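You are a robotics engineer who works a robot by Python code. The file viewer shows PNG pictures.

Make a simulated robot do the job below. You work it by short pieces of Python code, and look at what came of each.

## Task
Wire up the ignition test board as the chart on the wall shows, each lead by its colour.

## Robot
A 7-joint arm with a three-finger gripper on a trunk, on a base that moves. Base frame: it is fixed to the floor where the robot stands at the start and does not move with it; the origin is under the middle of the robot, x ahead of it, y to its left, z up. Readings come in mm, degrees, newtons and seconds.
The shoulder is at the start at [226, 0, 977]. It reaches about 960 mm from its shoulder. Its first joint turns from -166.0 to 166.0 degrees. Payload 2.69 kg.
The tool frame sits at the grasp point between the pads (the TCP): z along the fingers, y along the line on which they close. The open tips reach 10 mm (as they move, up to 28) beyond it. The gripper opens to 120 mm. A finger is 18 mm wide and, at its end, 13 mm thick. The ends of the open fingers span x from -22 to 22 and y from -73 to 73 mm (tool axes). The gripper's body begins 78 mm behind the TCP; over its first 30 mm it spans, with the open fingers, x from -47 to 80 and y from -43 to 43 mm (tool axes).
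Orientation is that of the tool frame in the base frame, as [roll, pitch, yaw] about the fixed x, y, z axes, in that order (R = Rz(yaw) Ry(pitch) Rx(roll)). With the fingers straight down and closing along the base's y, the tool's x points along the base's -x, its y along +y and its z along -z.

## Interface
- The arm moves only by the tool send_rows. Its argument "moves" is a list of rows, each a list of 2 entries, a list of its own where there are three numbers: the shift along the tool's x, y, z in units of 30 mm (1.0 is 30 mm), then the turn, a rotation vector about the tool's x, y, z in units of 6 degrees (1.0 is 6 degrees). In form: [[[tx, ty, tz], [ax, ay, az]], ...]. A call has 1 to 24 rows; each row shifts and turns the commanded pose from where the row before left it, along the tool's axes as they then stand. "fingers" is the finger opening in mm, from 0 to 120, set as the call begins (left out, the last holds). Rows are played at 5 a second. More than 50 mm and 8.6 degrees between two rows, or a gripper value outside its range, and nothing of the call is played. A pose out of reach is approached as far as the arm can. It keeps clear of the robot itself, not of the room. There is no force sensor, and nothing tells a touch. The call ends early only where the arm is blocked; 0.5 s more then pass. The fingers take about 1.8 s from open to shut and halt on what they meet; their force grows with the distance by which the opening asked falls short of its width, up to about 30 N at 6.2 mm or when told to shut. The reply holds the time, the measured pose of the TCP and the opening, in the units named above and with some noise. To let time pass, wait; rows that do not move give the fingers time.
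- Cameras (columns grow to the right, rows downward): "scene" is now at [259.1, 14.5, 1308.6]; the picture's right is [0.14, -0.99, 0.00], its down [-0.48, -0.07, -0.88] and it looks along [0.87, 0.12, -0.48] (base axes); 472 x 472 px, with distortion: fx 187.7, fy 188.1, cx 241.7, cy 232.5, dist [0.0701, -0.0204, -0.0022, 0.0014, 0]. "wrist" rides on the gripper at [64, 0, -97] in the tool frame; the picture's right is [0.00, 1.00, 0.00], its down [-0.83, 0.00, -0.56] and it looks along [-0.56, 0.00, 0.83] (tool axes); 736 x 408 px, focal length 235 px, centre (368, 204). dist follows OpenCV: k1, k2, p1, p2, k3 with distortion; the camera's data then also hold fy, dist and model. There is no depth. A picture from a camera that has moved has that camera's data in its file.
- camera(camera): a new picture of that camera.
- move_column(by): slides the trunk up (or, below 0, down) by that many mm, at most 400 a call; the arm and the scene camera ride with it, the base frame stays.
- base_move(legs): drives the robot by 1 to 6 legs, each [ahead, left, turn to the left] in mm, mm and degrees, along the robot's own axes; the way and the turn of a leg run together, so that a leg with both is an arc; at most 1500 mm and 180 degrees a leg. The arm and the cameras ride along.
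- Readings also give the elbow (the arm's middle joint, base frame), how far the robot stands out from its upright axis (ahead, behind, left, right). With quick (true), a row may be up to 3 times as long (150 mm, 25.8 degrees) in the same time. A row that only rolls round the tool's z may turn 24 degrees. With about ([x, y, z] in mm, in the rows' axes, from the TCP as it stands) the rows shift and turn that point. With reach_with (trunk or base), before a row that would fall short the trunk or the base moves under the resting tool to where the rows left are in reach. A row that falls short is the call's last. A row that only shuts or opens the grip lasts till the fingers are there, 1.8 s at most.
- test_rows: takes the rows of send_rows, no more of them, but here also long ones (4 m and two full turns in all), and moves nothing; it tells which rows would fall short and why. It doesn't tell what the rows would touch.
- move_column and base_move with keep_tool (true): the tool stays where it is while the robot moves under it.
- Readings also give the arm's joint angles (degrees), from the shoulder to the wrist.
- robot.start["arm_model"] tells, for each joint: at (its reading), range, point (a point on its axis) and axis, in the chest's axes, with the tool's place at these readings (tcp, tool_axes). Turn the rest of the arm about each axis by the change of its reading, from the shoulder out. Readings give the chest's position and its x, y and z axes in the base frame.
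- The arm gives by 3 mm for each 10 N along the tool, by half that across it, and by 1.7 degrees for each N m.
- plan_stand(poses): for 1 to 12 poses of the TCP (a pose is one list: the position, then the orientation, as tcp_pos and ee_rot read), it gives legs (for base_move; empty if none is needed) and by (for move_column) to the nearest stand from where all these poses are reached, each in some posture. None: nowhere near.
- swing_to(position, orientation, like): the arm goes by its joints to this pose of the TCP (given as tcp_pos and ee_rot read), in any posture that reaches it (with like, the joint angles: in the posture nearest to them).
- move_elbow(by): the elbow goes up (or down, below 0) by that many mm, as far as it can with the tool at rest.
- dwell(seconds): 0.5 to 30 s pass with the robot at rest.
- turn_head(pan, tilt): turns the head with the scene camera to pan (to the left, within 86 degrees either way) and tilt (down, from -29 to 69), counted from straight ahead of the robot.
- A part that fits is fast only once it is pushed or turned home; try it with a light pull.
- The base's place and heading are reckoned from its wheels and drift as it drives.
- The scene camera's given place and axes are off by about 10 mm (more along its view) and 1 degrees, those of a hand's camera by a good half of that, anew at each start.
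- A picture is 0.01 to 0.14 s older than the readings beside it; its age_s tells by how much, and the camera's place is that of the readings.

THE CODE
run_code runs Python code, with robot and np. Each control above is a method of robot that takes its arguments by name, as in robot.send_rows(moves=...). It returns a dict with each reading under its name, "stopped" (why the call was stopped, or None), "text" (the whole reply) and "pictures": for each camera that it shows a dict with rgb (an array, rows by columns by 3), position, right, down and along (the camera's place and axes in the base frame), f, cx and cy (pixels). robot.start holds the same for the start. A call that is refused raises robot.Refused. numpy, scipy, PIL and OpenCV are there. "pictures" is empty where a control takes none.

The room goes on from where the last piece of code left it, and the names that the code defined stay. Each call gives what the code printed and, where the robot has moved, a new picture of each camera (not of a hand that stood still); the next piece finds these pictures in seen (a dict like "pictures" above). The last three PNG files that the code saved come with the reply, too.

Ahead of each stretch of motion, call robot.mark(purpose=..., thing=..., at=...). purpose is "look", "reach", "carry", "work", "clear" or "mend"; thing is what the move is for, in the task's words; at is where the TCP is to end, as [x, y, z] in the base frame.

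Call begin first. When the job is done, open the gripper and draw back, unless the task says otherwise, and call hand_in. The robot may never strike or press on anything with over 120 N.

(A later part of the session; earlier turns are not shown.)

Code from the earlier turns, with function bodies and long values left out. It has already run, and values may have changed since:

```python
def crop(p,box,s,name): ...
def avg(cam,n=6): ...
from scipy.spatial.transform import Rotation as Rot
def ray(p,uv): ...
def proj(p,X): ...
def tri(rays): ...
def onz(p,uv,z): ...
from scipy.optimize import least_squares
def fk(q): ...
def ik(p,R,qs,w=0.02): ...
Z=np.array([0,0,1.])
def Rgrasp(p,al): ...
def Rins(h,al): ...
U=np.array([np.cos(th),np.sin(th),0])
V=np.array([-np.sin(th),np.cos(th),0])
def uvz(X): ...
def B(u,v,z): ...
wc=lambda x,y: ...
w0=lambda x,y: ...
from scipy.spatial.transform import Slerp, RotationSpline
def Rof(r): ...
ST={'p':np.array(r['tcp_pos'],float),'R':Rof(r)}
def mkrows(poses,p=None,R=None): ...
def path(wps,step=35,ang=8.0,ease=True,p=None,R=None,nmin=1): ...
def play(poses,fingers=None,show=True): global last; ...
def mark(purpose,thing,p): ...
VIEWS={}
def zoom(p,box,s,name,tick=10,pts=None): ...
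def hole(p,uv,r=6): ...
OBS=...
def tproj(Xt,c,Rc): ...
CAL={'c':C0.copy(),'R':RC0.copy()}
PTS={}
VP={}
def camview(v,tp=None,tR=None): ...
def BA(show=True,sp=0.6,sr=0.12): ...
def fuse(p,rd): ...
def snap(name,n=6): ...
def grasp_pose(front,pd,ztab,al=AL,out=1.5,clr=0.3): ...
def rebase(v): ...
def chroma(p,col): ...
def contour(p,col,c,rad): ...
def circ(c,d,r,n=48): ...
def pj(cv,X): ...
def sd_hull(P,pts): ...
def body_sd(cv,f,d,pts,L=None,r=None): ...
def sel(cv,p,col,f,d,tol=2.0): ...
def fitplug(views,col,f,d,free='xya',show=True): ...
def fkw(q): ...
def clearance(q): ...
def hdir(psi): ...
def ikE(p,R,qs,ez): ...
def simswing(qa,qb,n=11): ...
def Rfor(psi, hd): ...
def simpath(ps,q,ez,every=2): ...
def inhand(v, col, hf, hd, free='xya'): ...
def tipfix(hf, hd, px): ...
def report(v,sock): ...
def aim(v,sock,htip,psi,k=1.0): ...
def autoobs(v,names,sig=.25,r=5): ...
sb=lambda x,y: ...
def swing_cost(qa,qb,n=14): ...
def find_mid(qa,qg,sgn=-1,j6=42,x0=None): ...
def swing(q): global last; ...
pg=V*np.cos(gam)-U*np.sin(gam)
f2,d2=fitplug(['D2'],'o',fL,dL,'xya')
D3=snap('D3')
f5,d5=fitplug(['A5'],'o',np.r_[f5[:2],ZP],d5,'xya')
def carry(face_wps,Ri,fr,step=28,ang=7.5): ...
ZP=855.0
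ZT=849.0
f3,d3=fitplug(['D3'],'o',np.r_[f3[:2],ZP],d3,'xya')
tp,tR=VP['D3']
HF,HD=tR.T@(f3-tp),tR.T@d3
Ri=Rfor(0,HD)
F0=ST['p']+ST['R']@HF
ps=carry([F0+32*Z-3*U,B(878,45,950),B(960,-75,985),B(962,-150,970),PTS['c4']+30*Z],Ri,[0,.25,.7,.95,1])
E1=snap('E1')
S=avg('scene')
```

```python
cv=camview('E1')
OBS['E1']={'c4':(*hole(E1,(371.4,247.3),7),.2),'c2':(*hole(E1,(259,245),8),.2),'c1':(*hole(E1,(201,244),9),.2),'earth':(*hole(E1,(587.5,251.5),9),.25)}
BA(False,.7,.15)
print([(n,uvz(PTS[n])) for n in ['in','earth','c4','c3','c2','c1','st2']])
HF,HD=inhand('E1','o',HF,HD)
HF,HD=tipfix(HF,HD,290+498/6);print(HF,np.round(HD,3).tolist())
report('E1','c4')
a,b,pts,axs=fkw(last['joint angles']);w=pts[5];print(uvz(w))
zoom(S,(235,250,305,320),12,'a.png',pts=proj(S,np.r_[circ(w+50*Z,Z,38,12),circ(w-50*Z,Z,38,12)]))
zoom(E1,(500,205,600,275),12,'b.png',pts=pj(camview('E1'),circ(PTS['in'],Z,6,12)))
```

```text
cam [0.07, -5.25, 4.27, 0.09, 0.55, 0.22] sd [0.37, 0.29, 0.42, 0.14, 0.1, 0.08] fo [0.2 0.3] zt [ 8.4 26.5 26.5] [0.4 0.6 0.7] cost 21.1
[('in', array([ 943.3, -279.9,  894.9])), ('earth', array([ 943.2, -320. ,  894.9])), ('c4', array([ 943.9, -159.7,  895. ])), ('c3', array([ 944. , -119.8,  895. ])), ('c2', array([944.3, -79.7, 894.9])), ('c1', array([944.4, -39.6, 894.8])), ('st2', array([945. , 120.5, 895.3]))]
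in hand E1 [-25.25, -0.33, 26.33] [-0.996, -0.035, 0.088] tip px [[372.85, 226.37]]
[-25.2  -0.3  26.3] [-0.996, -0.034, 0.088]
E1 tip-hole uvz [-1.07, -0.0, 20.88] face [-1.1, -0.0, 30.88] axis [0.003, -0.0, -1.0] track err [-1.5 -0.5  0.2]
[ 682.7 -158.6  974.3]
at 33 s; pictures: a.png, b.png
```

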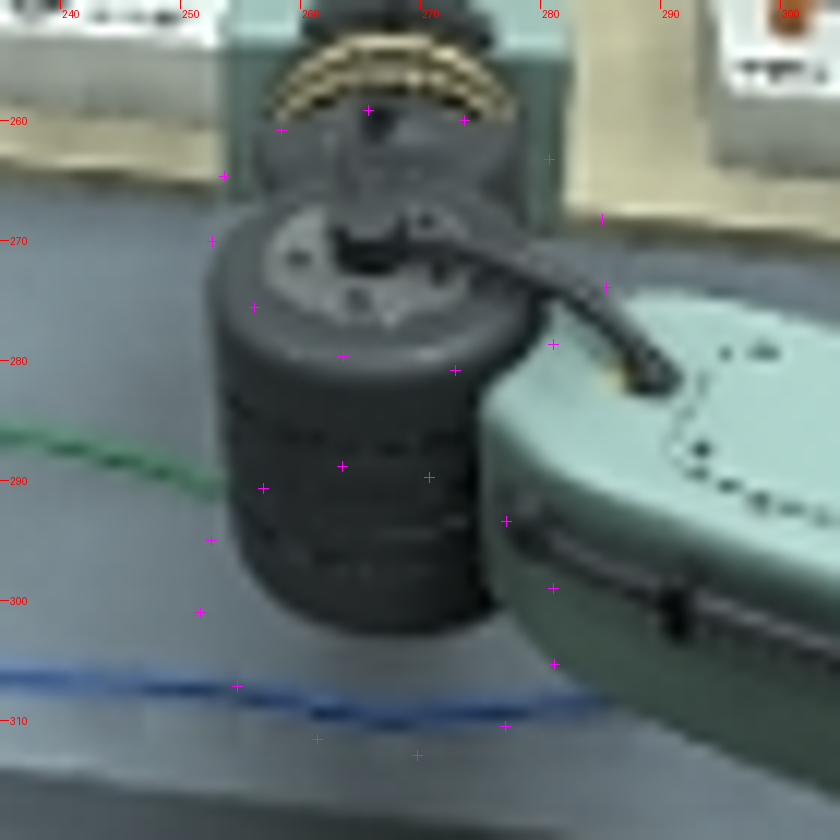

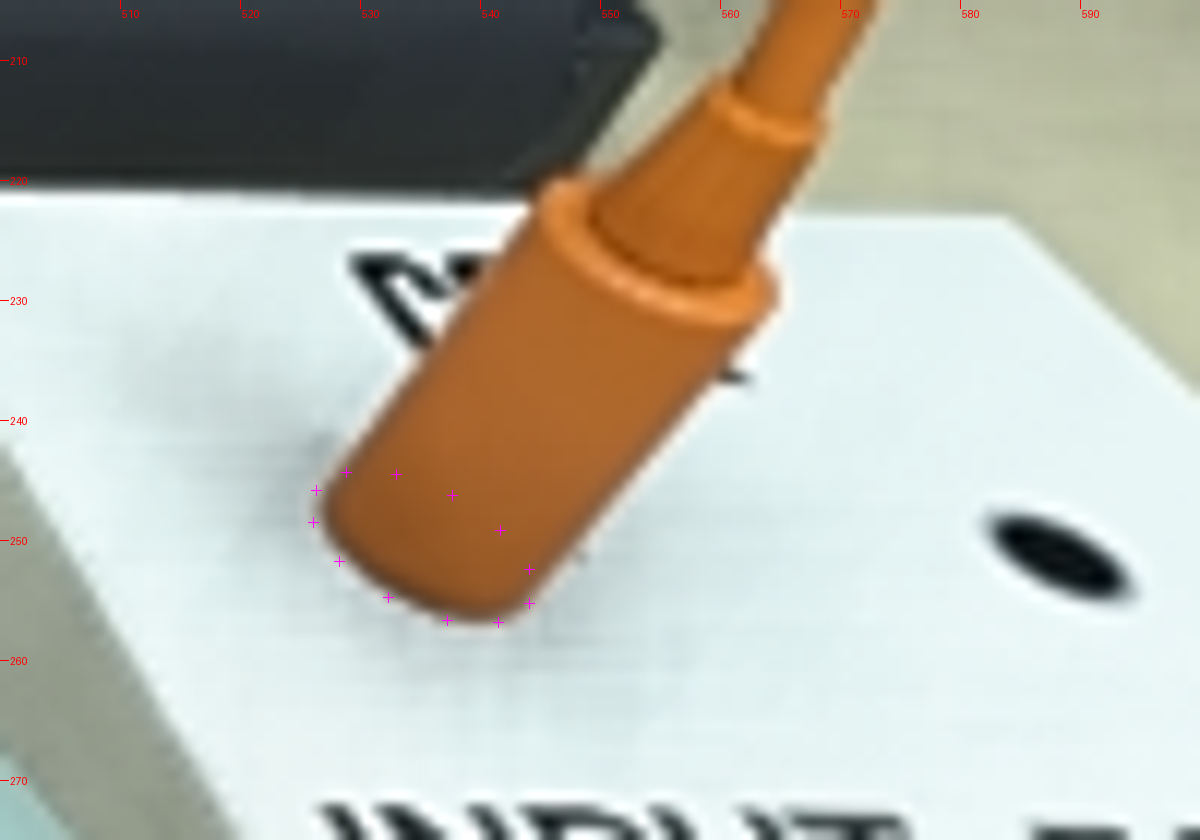

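```python
play(path([aim('E1','c4',3.0,0,.6)],step=9))
E2=snap('E2');autoobs('E2',['c2','c1','earth'],.2,9)
zoom(E2,(340,190,410,260),14,'a.png',pts=pj(camview('E2'),PTS['c4']))
BA(False,.7,.15);report('E2','c4');print(pj(camview('E2'),PTS['c4']))
```

```text
t 33.6 uvz [ 919.1 -156.4  934.8] err [-1.7  2.3 -0.5] [0.07, -0.28, -0.09] gap 11.9 q [62.8, 95.9, -96.6, 127.4, 1.9, -64.0, -84.4] elb [ 497.  -461.3 1011.5] stop None
E2 fused [ 919.6 -156.7  935.6] err [-1.1  2.   0.3] [-0.09, -0.28, -0.08]
cam [0.1, -5.22, 4.37, 0.06, 0.54, 0.24] sd [0.36, 0.29, 0.4, 0.13, 0.1, 0.08] fo [0.2 0.2] zt [ 8.4 26.5 26.5] [0.4 0.6 0.7] cost 21.6
E2 tip-hole uvz [0.27, 2.35, 3.13] face [0.24, 2.35, 13.13] axis [0.003, 0.0, -1.0] track err [-0.7  2.1  0.1]
[[376.2 231.2]]
at 34 s; pictures: scene, wrist, a.png
```

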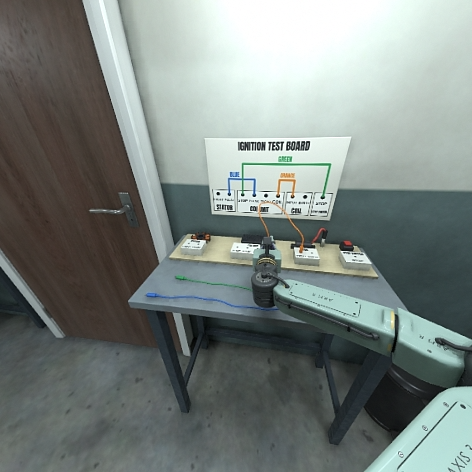

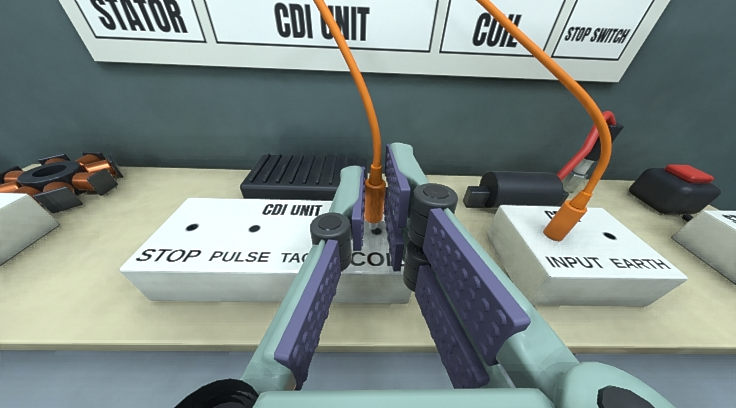

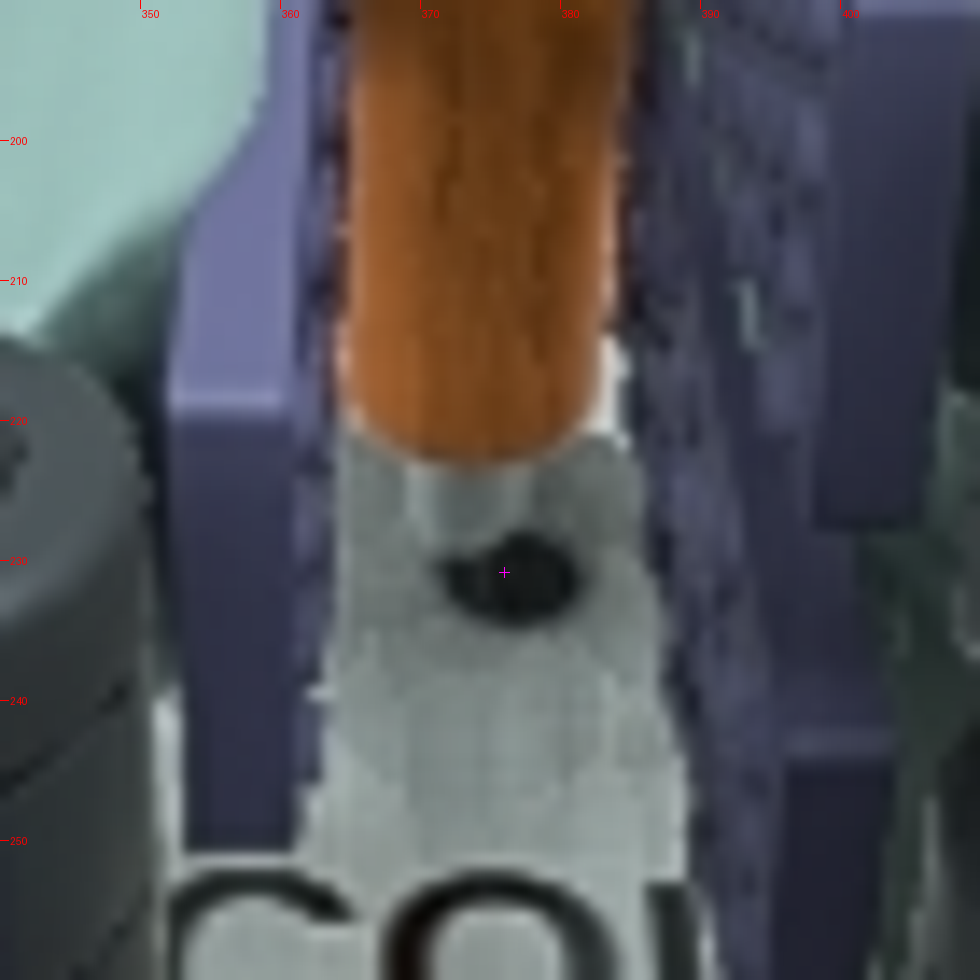

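```python
play([(ST['p']-2.1*V-0.2*U-1.2*Z,ST['R'])])
E3=snap('E3');autoobs('E3',['c2','c1','earth'],.2,9)
BA(False,.7,.15);report('E3','c4');print(pj(camview('E3'),PTS['c4']))
zoom(E3,(340,190,410,260),10,'a.png',pts=pj(camview('E3'),PTS['c4']))
```

```text
t 34.1 uvz [ 921.4 -159.6  935.3] err [0.8 1.2 1.2] [0.06, -0.29, -0.09] gap 11.9 q [63.2, 95.8, -96.7, 127.4, 1.7, -63.6, -84.4] elb [ 493.3 -459.7 1009.2] stop None
E3 fused [ 921.2 -160.2  935.2] err [0.6 0.7 1.1] [-0.07, -0.28, -0.09]
cam [0.11, -5.23, 4.28, 0.06, 0.54, 0.25] sd [0.35, 0.28, 0.39, 0.13, 0.1, 0.08] fo [0.2 0.2] zt [ 8.3 26.4 26.4] [0.4 0.6 0.7] cost 22.7
E3 tip-hole uvz [0.69, -1.15, 2.13] face [0.67, -1.16, 12.13] axis [0.002, 0.0, -1.0] track err [-0.1  0.7  0.4]
[[371.  230.4]]
at 34 s; pictures: scene, wrist, a.png
```

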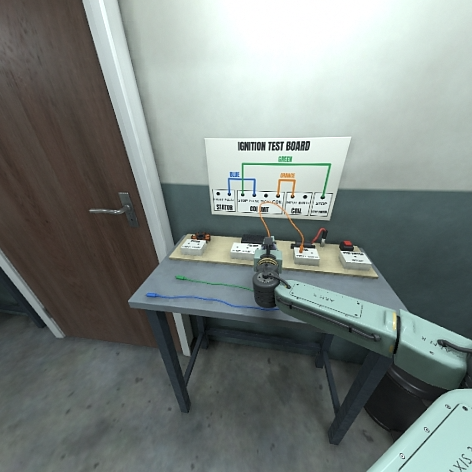

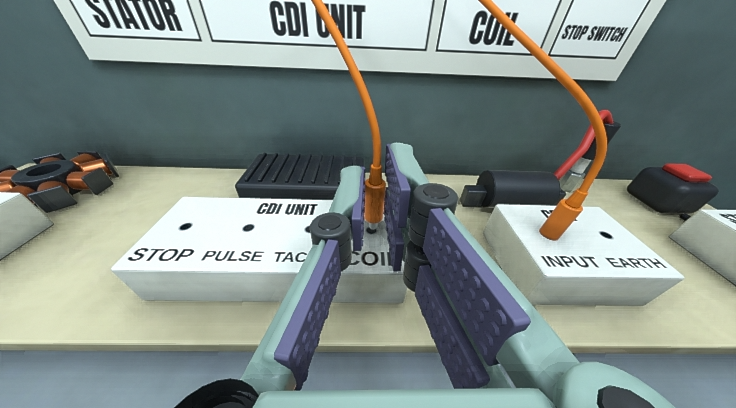

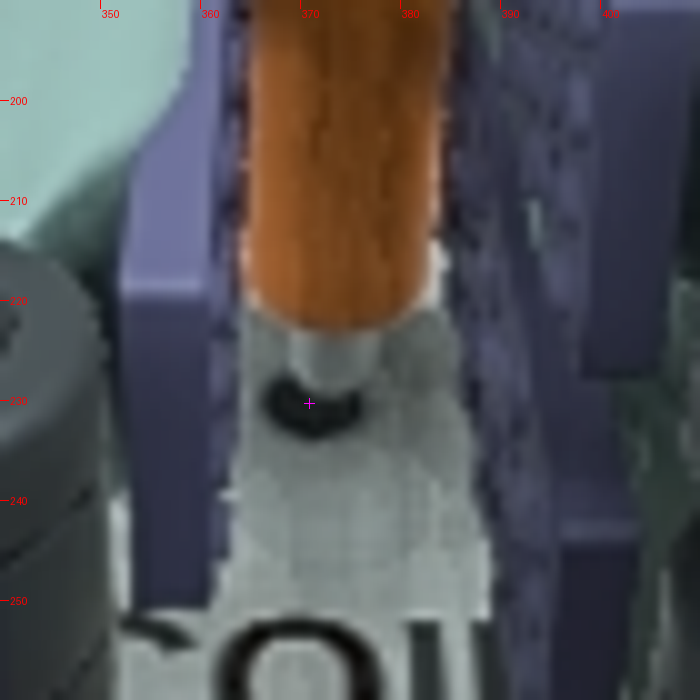

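```python
def locate(v,names,r=9):
    # quick pose of one view from known sockets, with the readings as a prior
    autoobs(v,names,.2,r); o=OBS[v]; ns=[n for n in o if n in PTS]
    X=np.array([PTS[n] for n in ns]);uv=np.array([o[n][:2] for n in ns]);tp0,tR0=VIEWS[v]['tp'],VIEWS[v]['tR']
    def un(x): return tp0+x[:3],Rot.from_rotvec(np.radians(x[3:])).as_matrix()@tR0
    def f(x):
        tp,tR=un(x); return np.r_[x[:3]/.7,x[3:]/.15,((tproj((X-tp)@tR,CAL['c'],CAL['R'])-uv)/.22).ravel()]
    VP[v]=un(least_squares(f,np.zeros(6),loss='soft_l1',f_scale=2).x)
def off(v,sock):
    tp,tR=VP[v];return uvz(tp+tR@HF-PTS[sock])
mark('work','orange lead, left plug, into CDI UNIT COIL',ST['p']-12*Z)
c=-0.4*U+0.8*V
play([(ST['p']+c-1.5*Z,ST['R']),(ST['p']+c-4.5*Z,ST['R']),(ST['p']+c-8*Z,ST['R'])])
E4=snap('E4',3);locate('E4',['c2','c1','earth']);report('E4','c4')
zoom(E4,(340,160,410,260),10,'a.png',pts=pj(camview('E4'),PTS['c4']))
o=off('E4','c4')
if o[2]<8.3 and np.hypot(*o[:2])<1.3:
    dz=(ST['p']+ST['R']@HF-PTS['c4'])[2]+9.0
    play([(ST['p']-k*dz*Z,ST['R']) for k in (.3,.6,.85,1)])
    E5=snap('E5',3);locate('E5',['c2','c1','earth']);inhand('E5','o',HF,HD);report('E5','c4')
    zoom(E5,(340,160,410,260),10,'b.png',pts=pj(camview('E5'),PTS['c4']))
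```

```text
t 35.0 uvz [ 920.4 -158.4  928.7] err [0.2 1.7 2.6] [0.06, -0.39, 0.01] gap 11.9 q [63.1, 95.1, -97.4, 127.2, 0.4, -63.4, -84.1] elb [ 498.8 -460.7 1003.4] stop None
E4 fused [ 920.6 -159.2  928.3] err [0.4 0.9 2.2] [-0.06, -0.4, 0.04]
E4 tip-hole uvz [0.94, -0.34, -3.64] face [0.89, -0.34, 6.36] axis [0.005, 0.0, -1.0] track err [0.5 0.6 2.6]
t 36.1 uvz [ 920.1 -159.6  921.4] err [-0.1  0.5  7.9] [-0.01, -1.4, 0.03] gap 11.9 q [63.1, 93.6, -98.7, 127.1, -2.6, -63.6, -83.6] elb [ 499.1 -461.2  995. ] stop None
E5 fused [ 920.2 -159.   920.9] err [0.  1.1 7.4] [-0.09, -1.42, 0.08]
in hand E5 [-25.22, -0.29, 26.33] [-0.996, -0.03, 0.088] tip px [[373.0, 226.27]]
E5 tip-hole uvz [1.11, -0.31, -10.51] face [0.88, -0.31, -0.51] axis [0.023, -0.001, -1.0] track err [-0.   0.7  7.9]
at 36 s; pictures: scene, wrist, a.png, b.png
```

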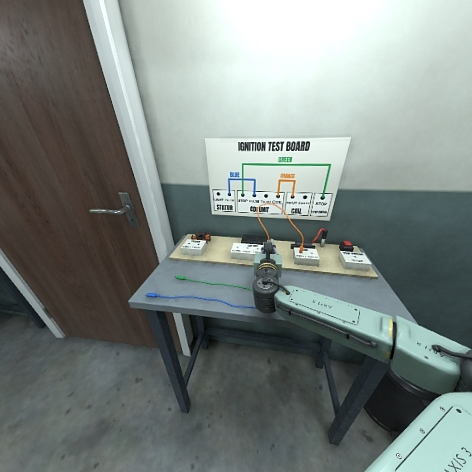

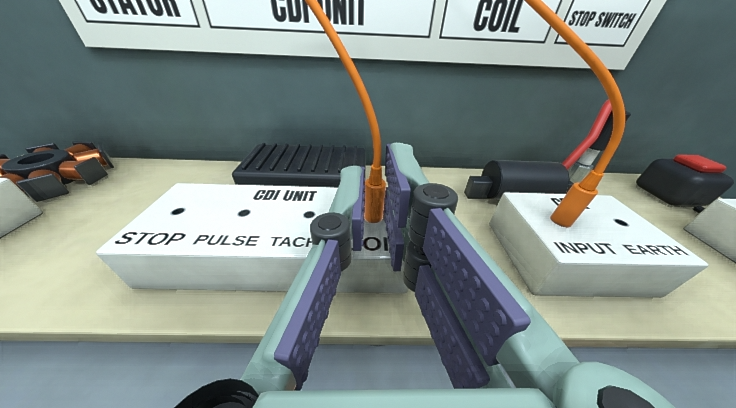

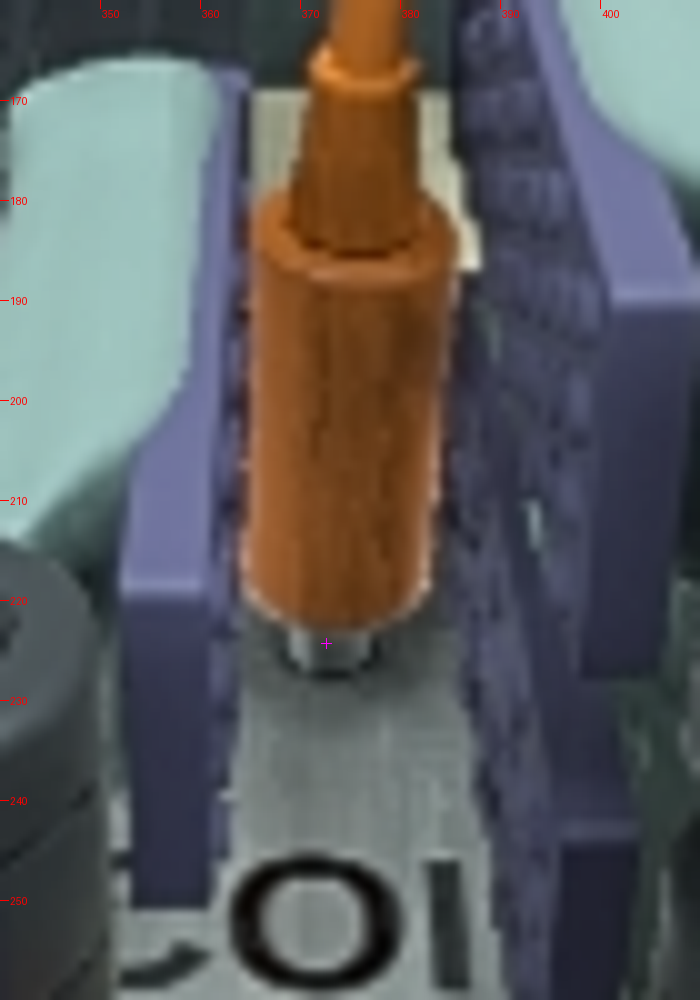

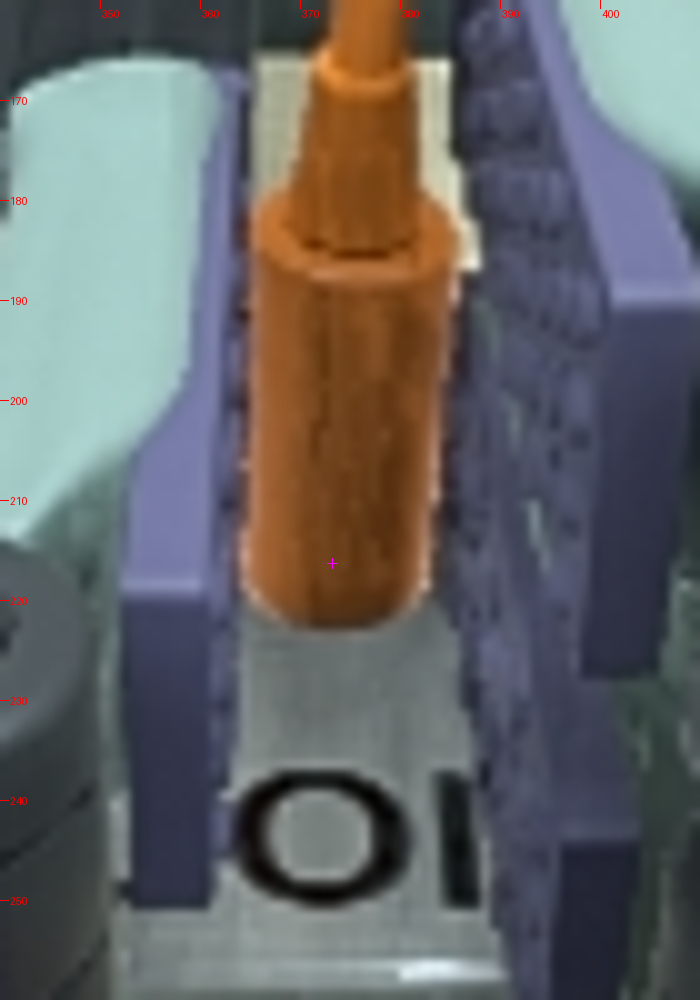

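```python
def pull(v0,v,names,sock,col):
    g=(VP[v0][0]-ST['p'])[2]
    play([(ST['p']+k*Z,ST['R']) for k in (g*.5,g,g+2.4)])
    p=snap(v,3);locate(v,names);inhand(v,col,HF,HD);report(v,sock)
    o0,o1=off(v0,sock),off(v,sock); return o1[2]-o0[2]
rise=pull('E5','E6',['c2','c1','earth'],'c4','o');print('rise',rise)
def release(thing,back=42,up=40,gap=24):
    h=ST['R'][:,2]*[1,1,0];h/=np.linalg.norm(h);pb=ST['p']-back*h+up*Z
    mark('clear',thing,pb)
    play([(ST['p']-1.5*Z,ST['R'])],fingers=gap)
    play(path([(ST['p']-18*h+3*Z,None),(pb,None)],step=18))
if rise<0.6:
    release('orange lead, left plug')
    F1=snap('F1');locate('F1',['c2','c1','earth'])
    zoom(F1,(330,160,410,260),9,'a.png',pts=pj(camview('F1'),circ(PTS['c4'],Z,6,8)))
    S=avg('scene');crop(S,(135,180,410,330),5,'b.png')
```

```text
t 37.0 uvz [ 920.4 -159.4  922.9] err [ 0.2  0.6 -0.9] [0.22, 0.09, 0.2] gap 11.9 q [63.2, 94.6, -97.9, 127.2, 0.2, -63.1, -84.1] elb [ 498.5 -466.  1000.7] stop None
E6 fused [ 921.1 -159.3  923. ] err [ 1.   0.8 -0.7] [0.09, 0.04, 0.21]
in hand E6 [-25.26, -0.28, 26.33] [-0.996, -0.03, 0.088] tip px [[373.01, 226.31]]
E6 tip-hole uvz [0.93, -0.31, -10.53] face [0.96, -0.34, -0.53] axis [-0.003, 0.003, -1.0] track err [ 0.8  0.5 -1.8]
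rise -0.02139651187576419
t 37.8 uvz [ 919.3 -159.5  921.5] err [-0.8  0.5 -0.8] [0.23, 0.2, 0.19] gap 23.8 q [63.3, 94.7, -97.9, 127.3, 0.3, -63.1, -84.1] elb [ 496.2 -462.4 1001.7] stop None
t 39.3 uvz [ 878.  -159.9  963.3] err [-0.1  0.2 -0.5] [0.2, 0.18, 0.29] gap 23.8 q [67.9, 99.0, -92.2, 135.2, 7.2, -66.1, -85.3] elb [ 470.8 -477.1 1032.8] stop None
F1 fused [ 878.3 -160.1  963.2] err [ 0.1 -0.1 -0.6] [0.03, 0.19, 0.25]
at 39 s; pictures: scene, wrist, a.png, b.png
```

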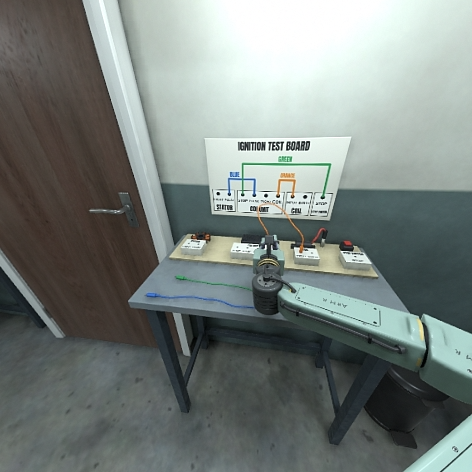

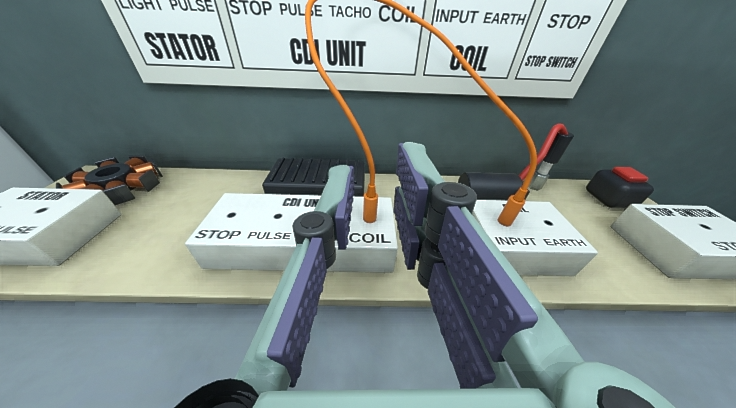

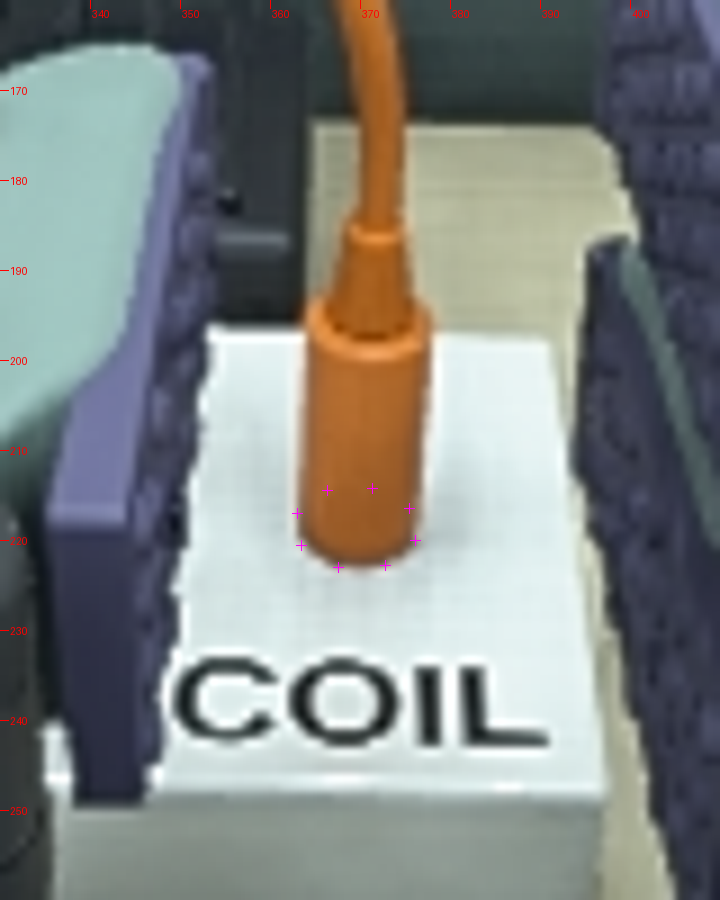

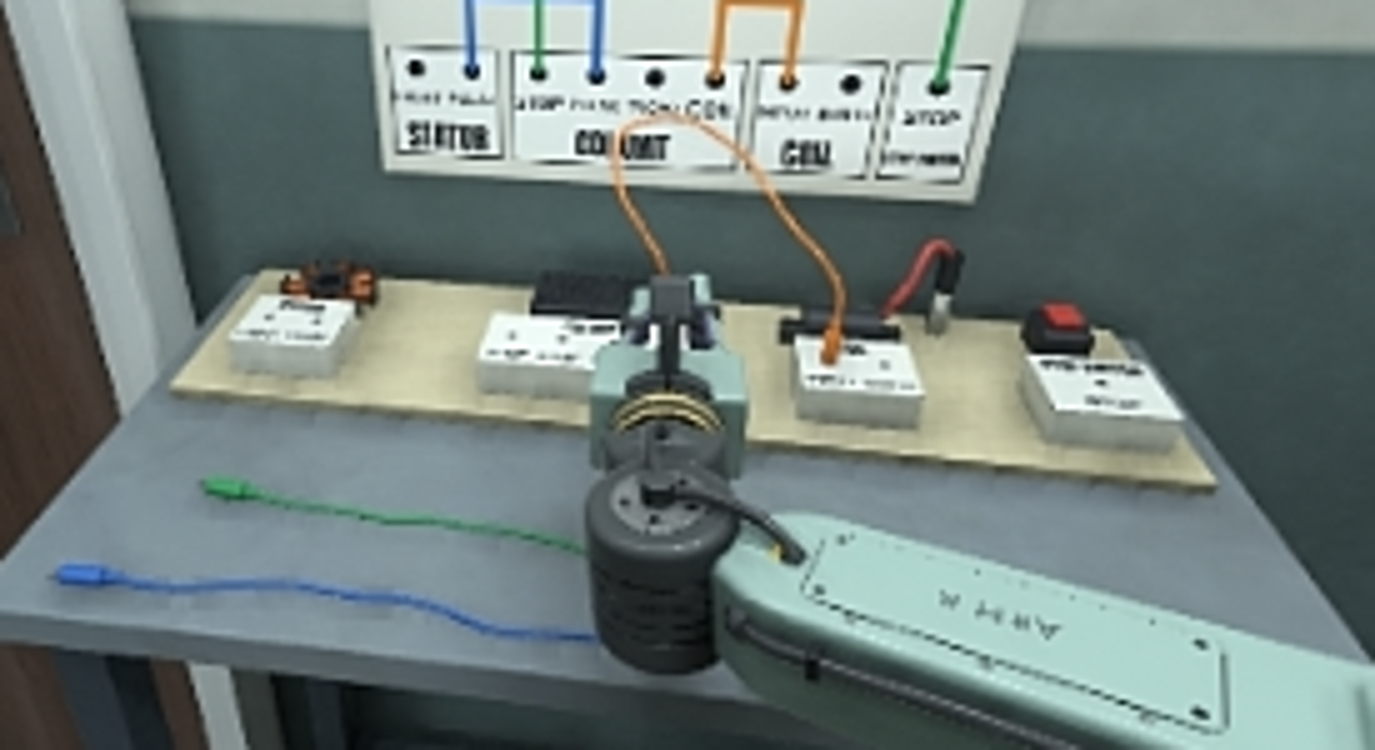

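```python
cv=camview('C1');a=onz(cv,(72,171),ZP);b=onz(cv,(75,178),ZP);print(uvz(a),uvz(b))
fG,dG=fitplug(['C1'],'g',B(788,144,ZP),V+0.03*U,'xya')
fG,dG=fitplug(['B1','B2','C1'],'g',fG,dG/np.linalg.norm(dG),'xya')
print(pj(camview('D3'),[fG-25*dG,fG-37*dG]),pj(camview('D0'),[fG,fG-25*dG]))
zoom(D3,(450,190,570,320),8,'a.png',pts=pj(camview('D3'),[fG-25*dG,fG-37*dG]))
sb=lambda x,y:(135+x/5,180+y/5)
print(uvz(onz(S,sb(207,487),866)),uvz(onz(S,sb(245,490),866)),uvz(onz(S,sb(60,574),866)),uvz(onz(S,sb(105,576),866)))
```

```text
[792.5 148.5 855. ] [791.4 120.2 855. ]
front [792.24, 147.32, 855.0] dir [0.128, 0.992, 0.0] L 24.9 r 5.9 rms 0.27 mean -0.23 [55]
front [792.0, 149.32, 855.0] dir [0.068, 0.998, 0.0] L 24.9 r 5.9 rms 0.42 mean -0.29 [67, 67, 56]
[[468.1 243.6]
 [475.4 231.8]] [[310.7 384.8]
 [326.4 392.1]]
[790.  143.3 866. ] [790.4 116.8 866. ] [707.6 196.7 866. ] [709.3 169.4 866. ]
at 39 s; pictures: a.png
```

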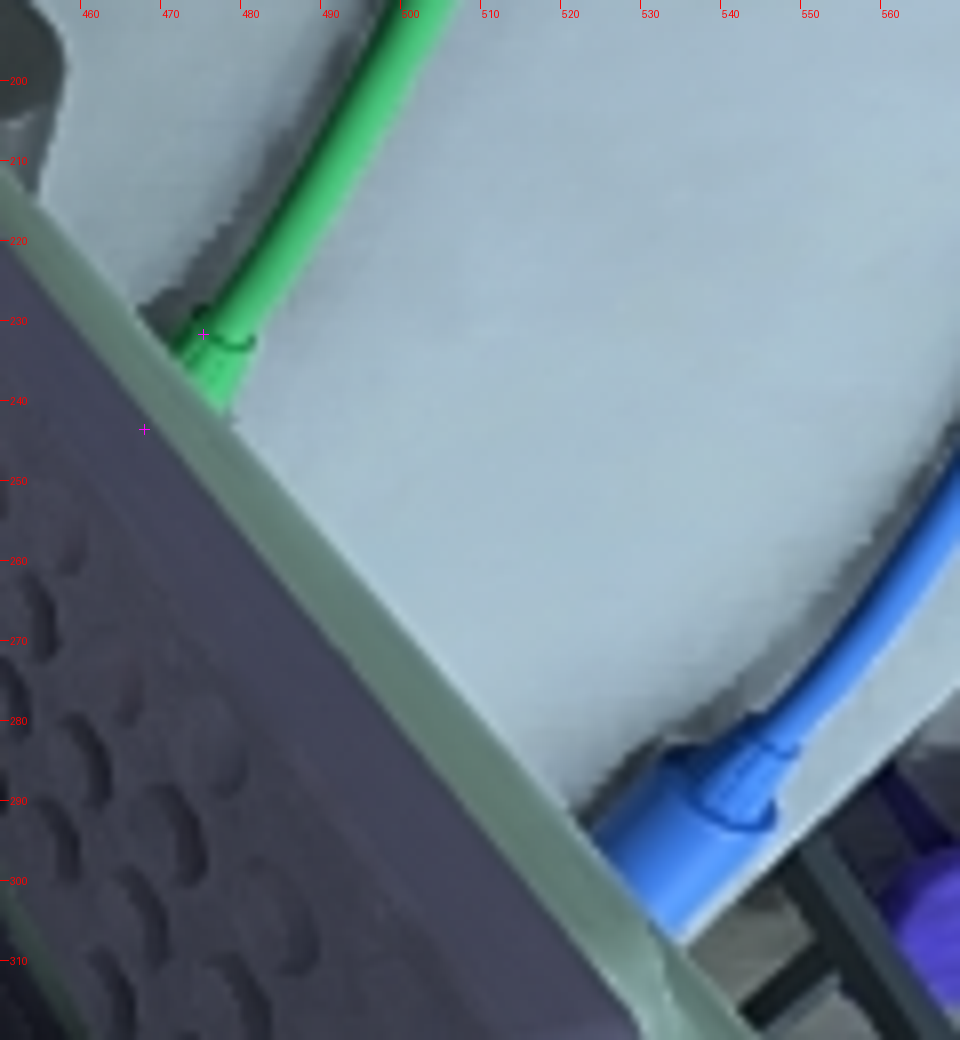

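```python
fG=B(790.5,148,ZP);dG=V+0.04*U;dG/=np.linalg.norm(dG)
def gpose(f,d,out=1.3):
    G,Rg=grasp_pose(f,d,ZT,out=out);G[2]=878.6;return G,Rg
G,Rg=gpose(fG,dG)
Rm=Slerp([0,1],Rot.from_matrix([ST['R'],Rg]))
ps=path([(B(820,-10,965),Rm(.5).as_matrix()),(G+55*Z-18*V,Rm(.9).as_matrix()),(G+22*Z,Rg)],step=30)
print(len(ps),robot.test_rows(moves=mkrows(ps))['text']);simpath(ps,last['joint angles'],(1030,1060),3)
mark('reach','green lead, left plug',G)
play(ps,fingers=24)
G1=snap('G1');locate('G1',['st1','st2']);print(OBS['G1'],uvz(VP['G1'][0]))
fG,dG=fitplug(['G1'],'g',fG,dG,'xya');fitplug(['G1'],'g',fG,dG,'xyza')
zoom(G1,(310,100,470,250),7,'a.png',pts=pj(camview('G1'),[fG,fG-25*dG,fG+10*dG]))
```

```text
17 every row is in reach
0 [ 873.5 -149.4  964. ] [ 64.8  98.3 -90.4 135.5  11.5 -72.  -85.4] low 927 clr 151
3 [849.6 -92.5 964.8] [ 47.8  98.3 -80.7 131.5  34.2 -97.4 -75.9] low 930 clr 208
6 [828.8 -36.6 965. ] [  32.9   98.5  -73.9  120.    52.8 -112.2  -61.4] low 926 clr 202
9 [810.5  19.4 962.9] [  21.9   99.1  -70.2  106.1   68.9 -117.6  -45. ] low 923 clr 201
12 [794.1  75.9 948.4] [  15.6  100.   -70.5   94.1   84.2 -113.8  -28.4] low 913 clr 206
15 [789.2 117.8 911.7] [ 15.6 101.6 -77.2  86.9 100.1 -99.7 -16.3] low 882 clr 211
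16 [789.5 122.4 900.6] [ 16.2 102.1 -79.6  86.5 103.  -96.1 -15.1] low 871 clr 213
t 43.1 uvz [788.5 122.  898.5] err [-0.9 -0.3 -2.1] [0.1, 0.1, 0.2] gap 23.8 q [15.7, 98.2, -75.5, 87.0, 99.2, -99.8, -14.2] elb [ 654.  -223.6 1037.2] stop None
G1 fused [788.  121.3 898.8] err [-1.4 -1.  -1.8] [0.09, 0.03, 0.26]
skip st1 [114.7 260.8] (np.float64(118.72051711998816), np.float64(260.6495590306085))
{'st2': (np.float64(62.89528493736191), np.float64(210.287382343353), 0.2)} [788.4 121.2 899.3]
front [792.51, 146.88, 855.0] dir [0.108, 0.994, 0.0] L 24.9 r 5.9 rms 0.14 mean -0.12 [176]
front [792.54, 148.13, 853.35] dir [0.108, 0.994, 0.0] L 24.9 r 5.9 rms 0.12 mean -0.01 [177]
at 43 s; pictures: scene, wrist, a.png
```

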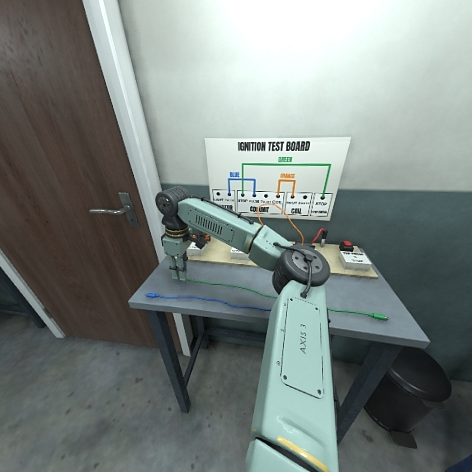

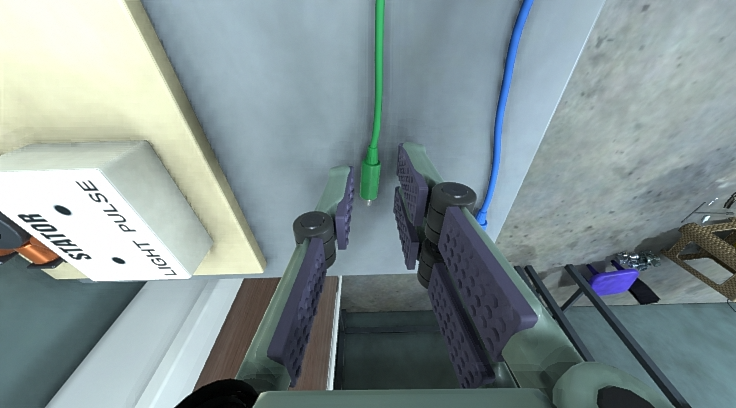

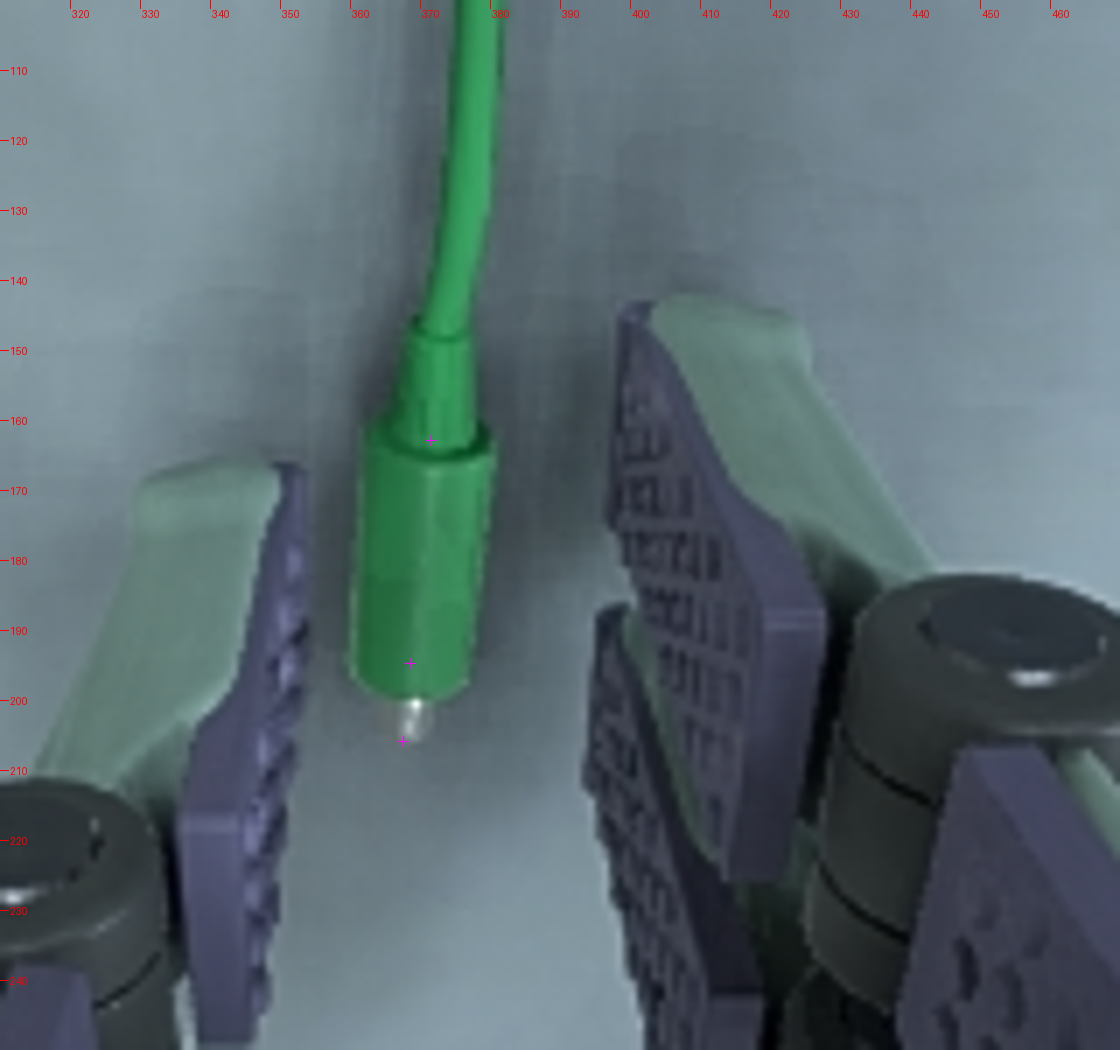

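```python
OBS['G1']['st1']=(*hole(G1,(118.7,260.6),9),.25);OBS['G1']['st2']=(*hole(G1,(63,210.3),13),.25)
for v in ['E4','E5','E6','D3']: OBS.pop(v,None)
BA(False,.7,.15);print([(n,uvz(PTS[n])) for n in ['st1','st2','c1','c2']],uvz(VP['G1'][0]))
fG,dG=fitplug(['G1'],'g',fG,dG,'xya')
def seat(v,col,f,d):
    f,d=fitplug([v],col,f,d,'xya');tp,tR=VP[v];hf,hd=tR.T@(f-tp),tR.T@d
    s=-hf[0]*.996+hf[2]*.087;print(v,'z',round(tp[2],1),'hf',hf,np.round(hd,3).tolist(),'s',round(s,1));return f,d,hf,hd,s
def descend(f,d,gap=19):
    G,Rg=gpose(f,d,1.7);G[2]=876.9
    play(path([(G,Rg)],step=8),fingers=gap)
descend(fG,dG)
G2=snap('G2',4);locate('G2',['st1','st2'],12)
fG,dG,hf,hd,s=seat('G2','g',fG,dG)
zoom(G2,(310,100,470,250),6,'a.png')
if 24.9<s<27.8 and VP['G2'][0][2]<879.8 and abs(hf[1])<2.5:
    play([(ST['p'],ST['R'])],fingers=0)
    G3=snap('G3',4);locate('G3',['st1','st2'],12)
    _,_,HF,HD,s=seat('G3','g',fG,dG)
    zoom(G3,(310,100,470,250),6,'b.png')
```

```text
cam [0.14, -5.25, 4.27, 0.03, 0.55, 0.23] sd [0.35, 0.27, 0.38, 0.12, 0.09, 0.07] fo [0.2 0.2] zt [ 8.3 26.3 26.3] [0.4 0.6 0.7] cost 24.1
[('st1', array([944.8, 160.8, 895.2])), ('st2', array([945. , 120.8, 895. ])), ('c1', array([944.4, -39.5, 894.8])), ('c2', array([944.3, -79.6, 894.8]))] [788.2 121.5 899. ]
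front [792.32, 147.07, 855.0] dir [0.108, 0.994, 0.0] L 24.9 r 5.9 rms 0.14 mean -0.13 [176]
t 44.2 uvz [788.6 120.5 879.7] err [-0.9 -0.7  2.8] [0.11, 0.09, -0.02] gap 18.4 q [16.7, 97.5, -77.5, 88.7, 98.4, -97.5, -9.9] elb [ 651.9 -226.7 1028.9] stop None
G2 fused [788.9 119.9 879.4] err [-0.7 -1.2  2.5] [0.14, 0.07, 0.06]
front [792.5, 147.77, 855.0] dir [0.107, 0.994, 0.0] L 24.9 r 5.9 rms 0.1 mean -0.09 [189]
G2 z 879.3 hf [-25.6  -1.2  26.7] [-0.996, -0.001, 0.09] s 27.8
at 44 s; pictures: scene, wrist, a.png
```

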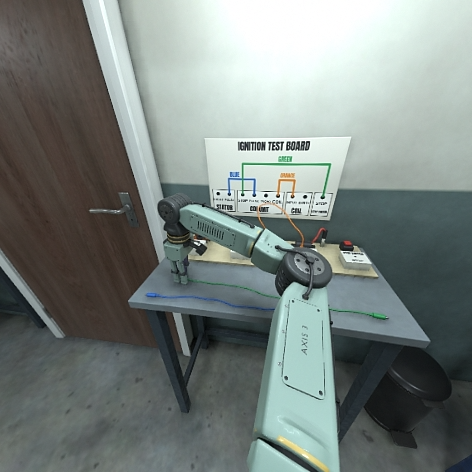

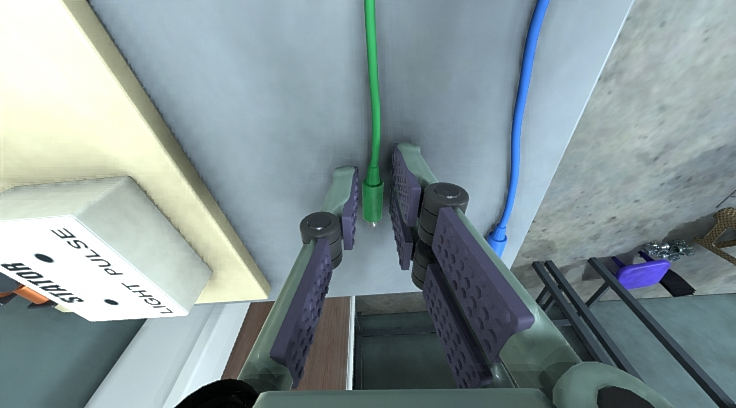

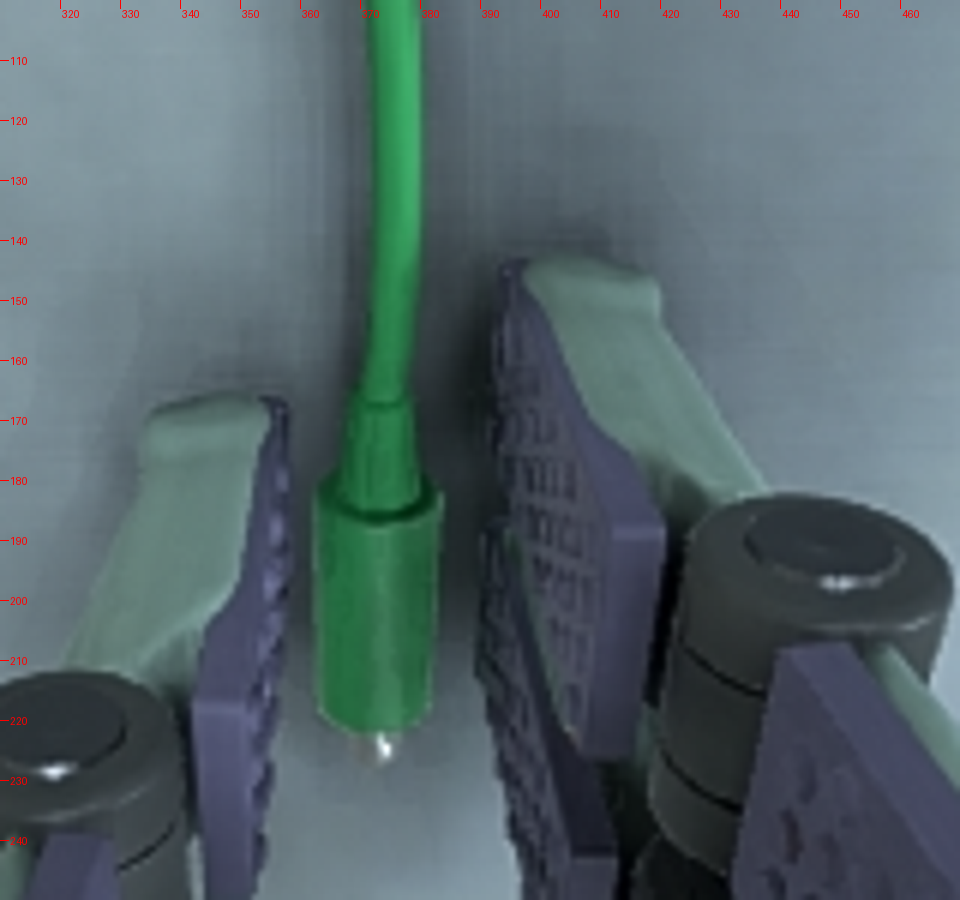

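```python
play([(ST['p'],ST['R'])],fingers=0)
G3=snap('G3',4);locate('G3',['st1','st2'],12)
_,_,HF,HD,s=seat('G3','g',fG,dG)
zoom(G3,(310,100,470,250),6,'a.png')
PSI=5
Ri=Rfor(PSI,HD);F0=ST['p']+ST['R']@HF
ps=carry([F0+28*Z,B(830,95,935),B(905,10,958),PTS['c1']+28*Z],Ri,[0,.3,.8,1])
print(len(ps),robot.test_rows(moves=mkrows(ps))['text']);simpath(ps,last['joint angles'],(1040,1020),3)
```

```text
t 44.9 uvz [788.  119.7 879.3] err [-1.5 -1.5  2.4] [0.12, 0.19, -0.01] gap 12.3 q [16.7, 97.5, -77.5, 88.8, 98.5, -97.5, -9.8] elb [ 651.9 -226.7 1028.9] stop None
G3 fused [788.3 119.6 878.9] err [-1.2 -1.6  2. ] [0.14, 0.17, 0.04]
skip st2 [ 43.9 260.3] (np.float64(41.23640455698429), np.float64(260.1575383914064))
front [791.03, 147.61, 855.0] dir [0.132, 0.991, 0.0] L 24.9 r 5.9 rms 0.28 mean -0.0 [196]
G3 z 878.8 hf [-25.6  -0.3  26.1] [-0.996, -0.026, 0.089] s 27.8
20 every row is in reach
0 [789.5 121.2 893. ] [ 16.   98.6 -77.   87.4  99.2 -98.3 -10.4] low 863 clr 193
3 [801.6 106.4 942.1] [  11.3   97.3  -68.6   86.9   85.  -113.2  -21.5] low 909 clr 189
6 [826.9  75.9 967. ] [  11.7   96.6  -66.9   91.9   69.1 -119.3  -39.1] low 929 clr 186
9 [846.7  53.8 979.1] [  15.5   96.4  -69.4  100.8   55.3 -117.9  -55. ] low 939 clr 183
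12 [866.6  31.8 987.3] [  22.4   96.3  -73.7  110.9   42.3 -110.9  -69.2] low 949 clr 182
15 [889.1   4.9 990.1] [ 32.7  96.3 -79.8 119.9  28.9 -97.1 -81.1] low 957 clr 184
18 [916.3 -34.5 957.5] [ 46.   97.1 -92.6 124.9   9.6 -74.8 -85. ] low 920 clr 136
19 [920.7 -41.1 950.6] [ 47.8  97.1 -94.9 124.8   5.8 -71.1 -84.7] low 910 clr 123
at 45 s; pictures: scene, wrist, a.png
```

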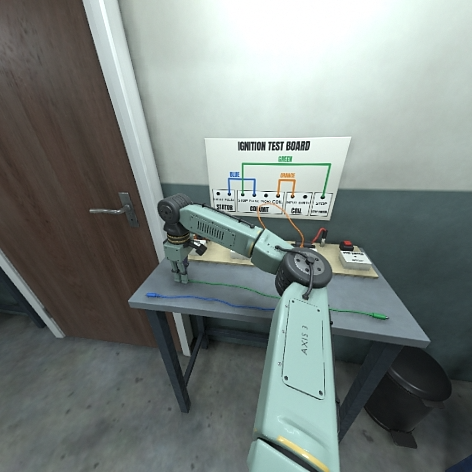

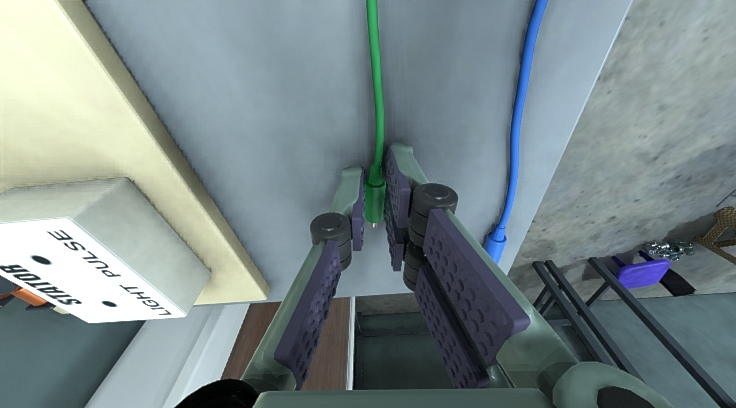

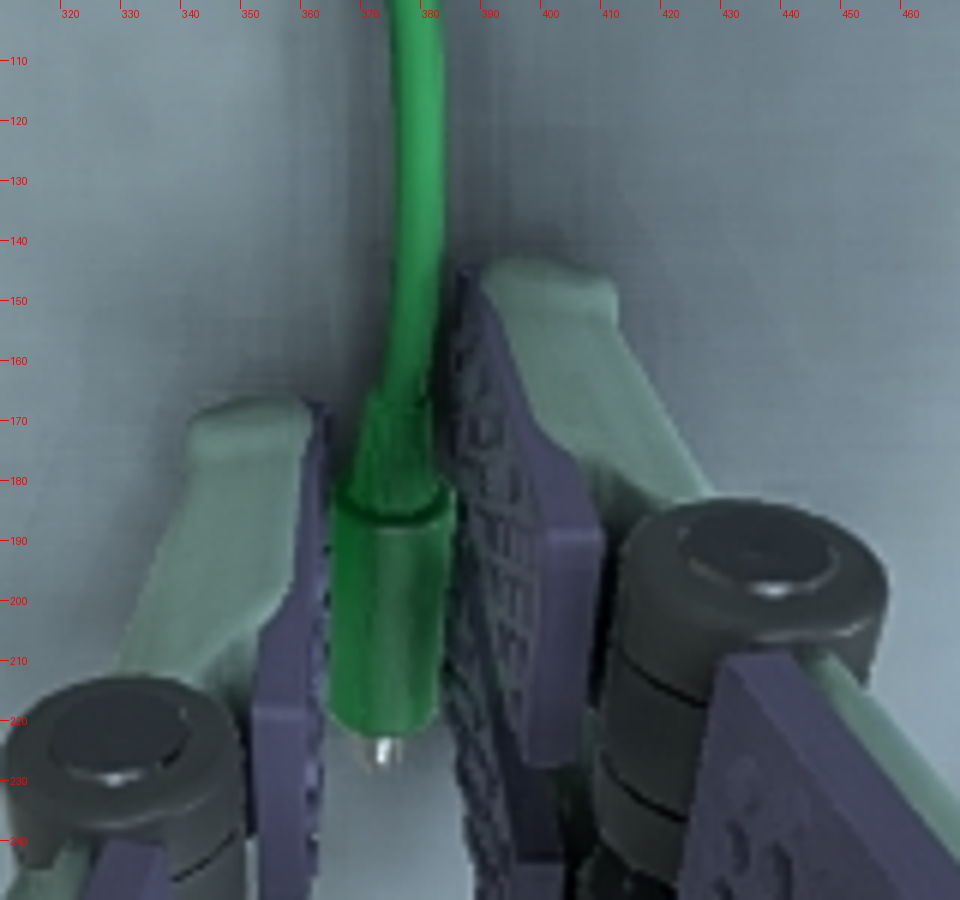

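```python
def setz(hf,z=25.7):
    c=CAL['c'];return c+(hf-c)*(z-c[2])/(hf[2]-c[2])
HF=setz(HF)
Ri=Rfor(PSI,HD);F0=ST['p']+ST['R']@HF
ps=carry([F0+28*Z,B(830,95,932),B(905,5,952),PTS['c1']+32*Z-5*U+3*V,PTS['c1']+15*Z],Ri,[0,.3,.8,1,1])
mark('carry','green lead, left plug, to CDI UNIT STOP',PTS['c1']-Ri@HF)
play(ps)
H1=snap('H1');print(np.round(pj(camview('H1'),[PTS[n] for n in ['c1','c2','c3','st2','st1']]),1).tolist())
zoom(H1,(340,160,410,260),10,'a.png')
S=avg('scene');crop(S,(135,180,410,340),5,'b.png')
```

```text
t 49.4 uvz [920.1 -42.4 936.6] err [-1.  -1.3 -0.7] [0.22, 0.17, -0.05] gap 12.3 q [46.1, 105.9, -102.0, 125.1, 5.6, -70.7, -73.2] elb [ 567.6 -388.8 1069. ] stop None
H1 fused [919.8 -41.3 937.3] err [-1.3 -0.2  0.1] [0.08, 0.01, -0.03]
[[372.6, 231.9], [432.6, 236.5], [494.1, 241.3], [146.1, 214.2], [92.0, 210.1]]
at 50 s; pictures: scene, wrist, a.png, b.png
```

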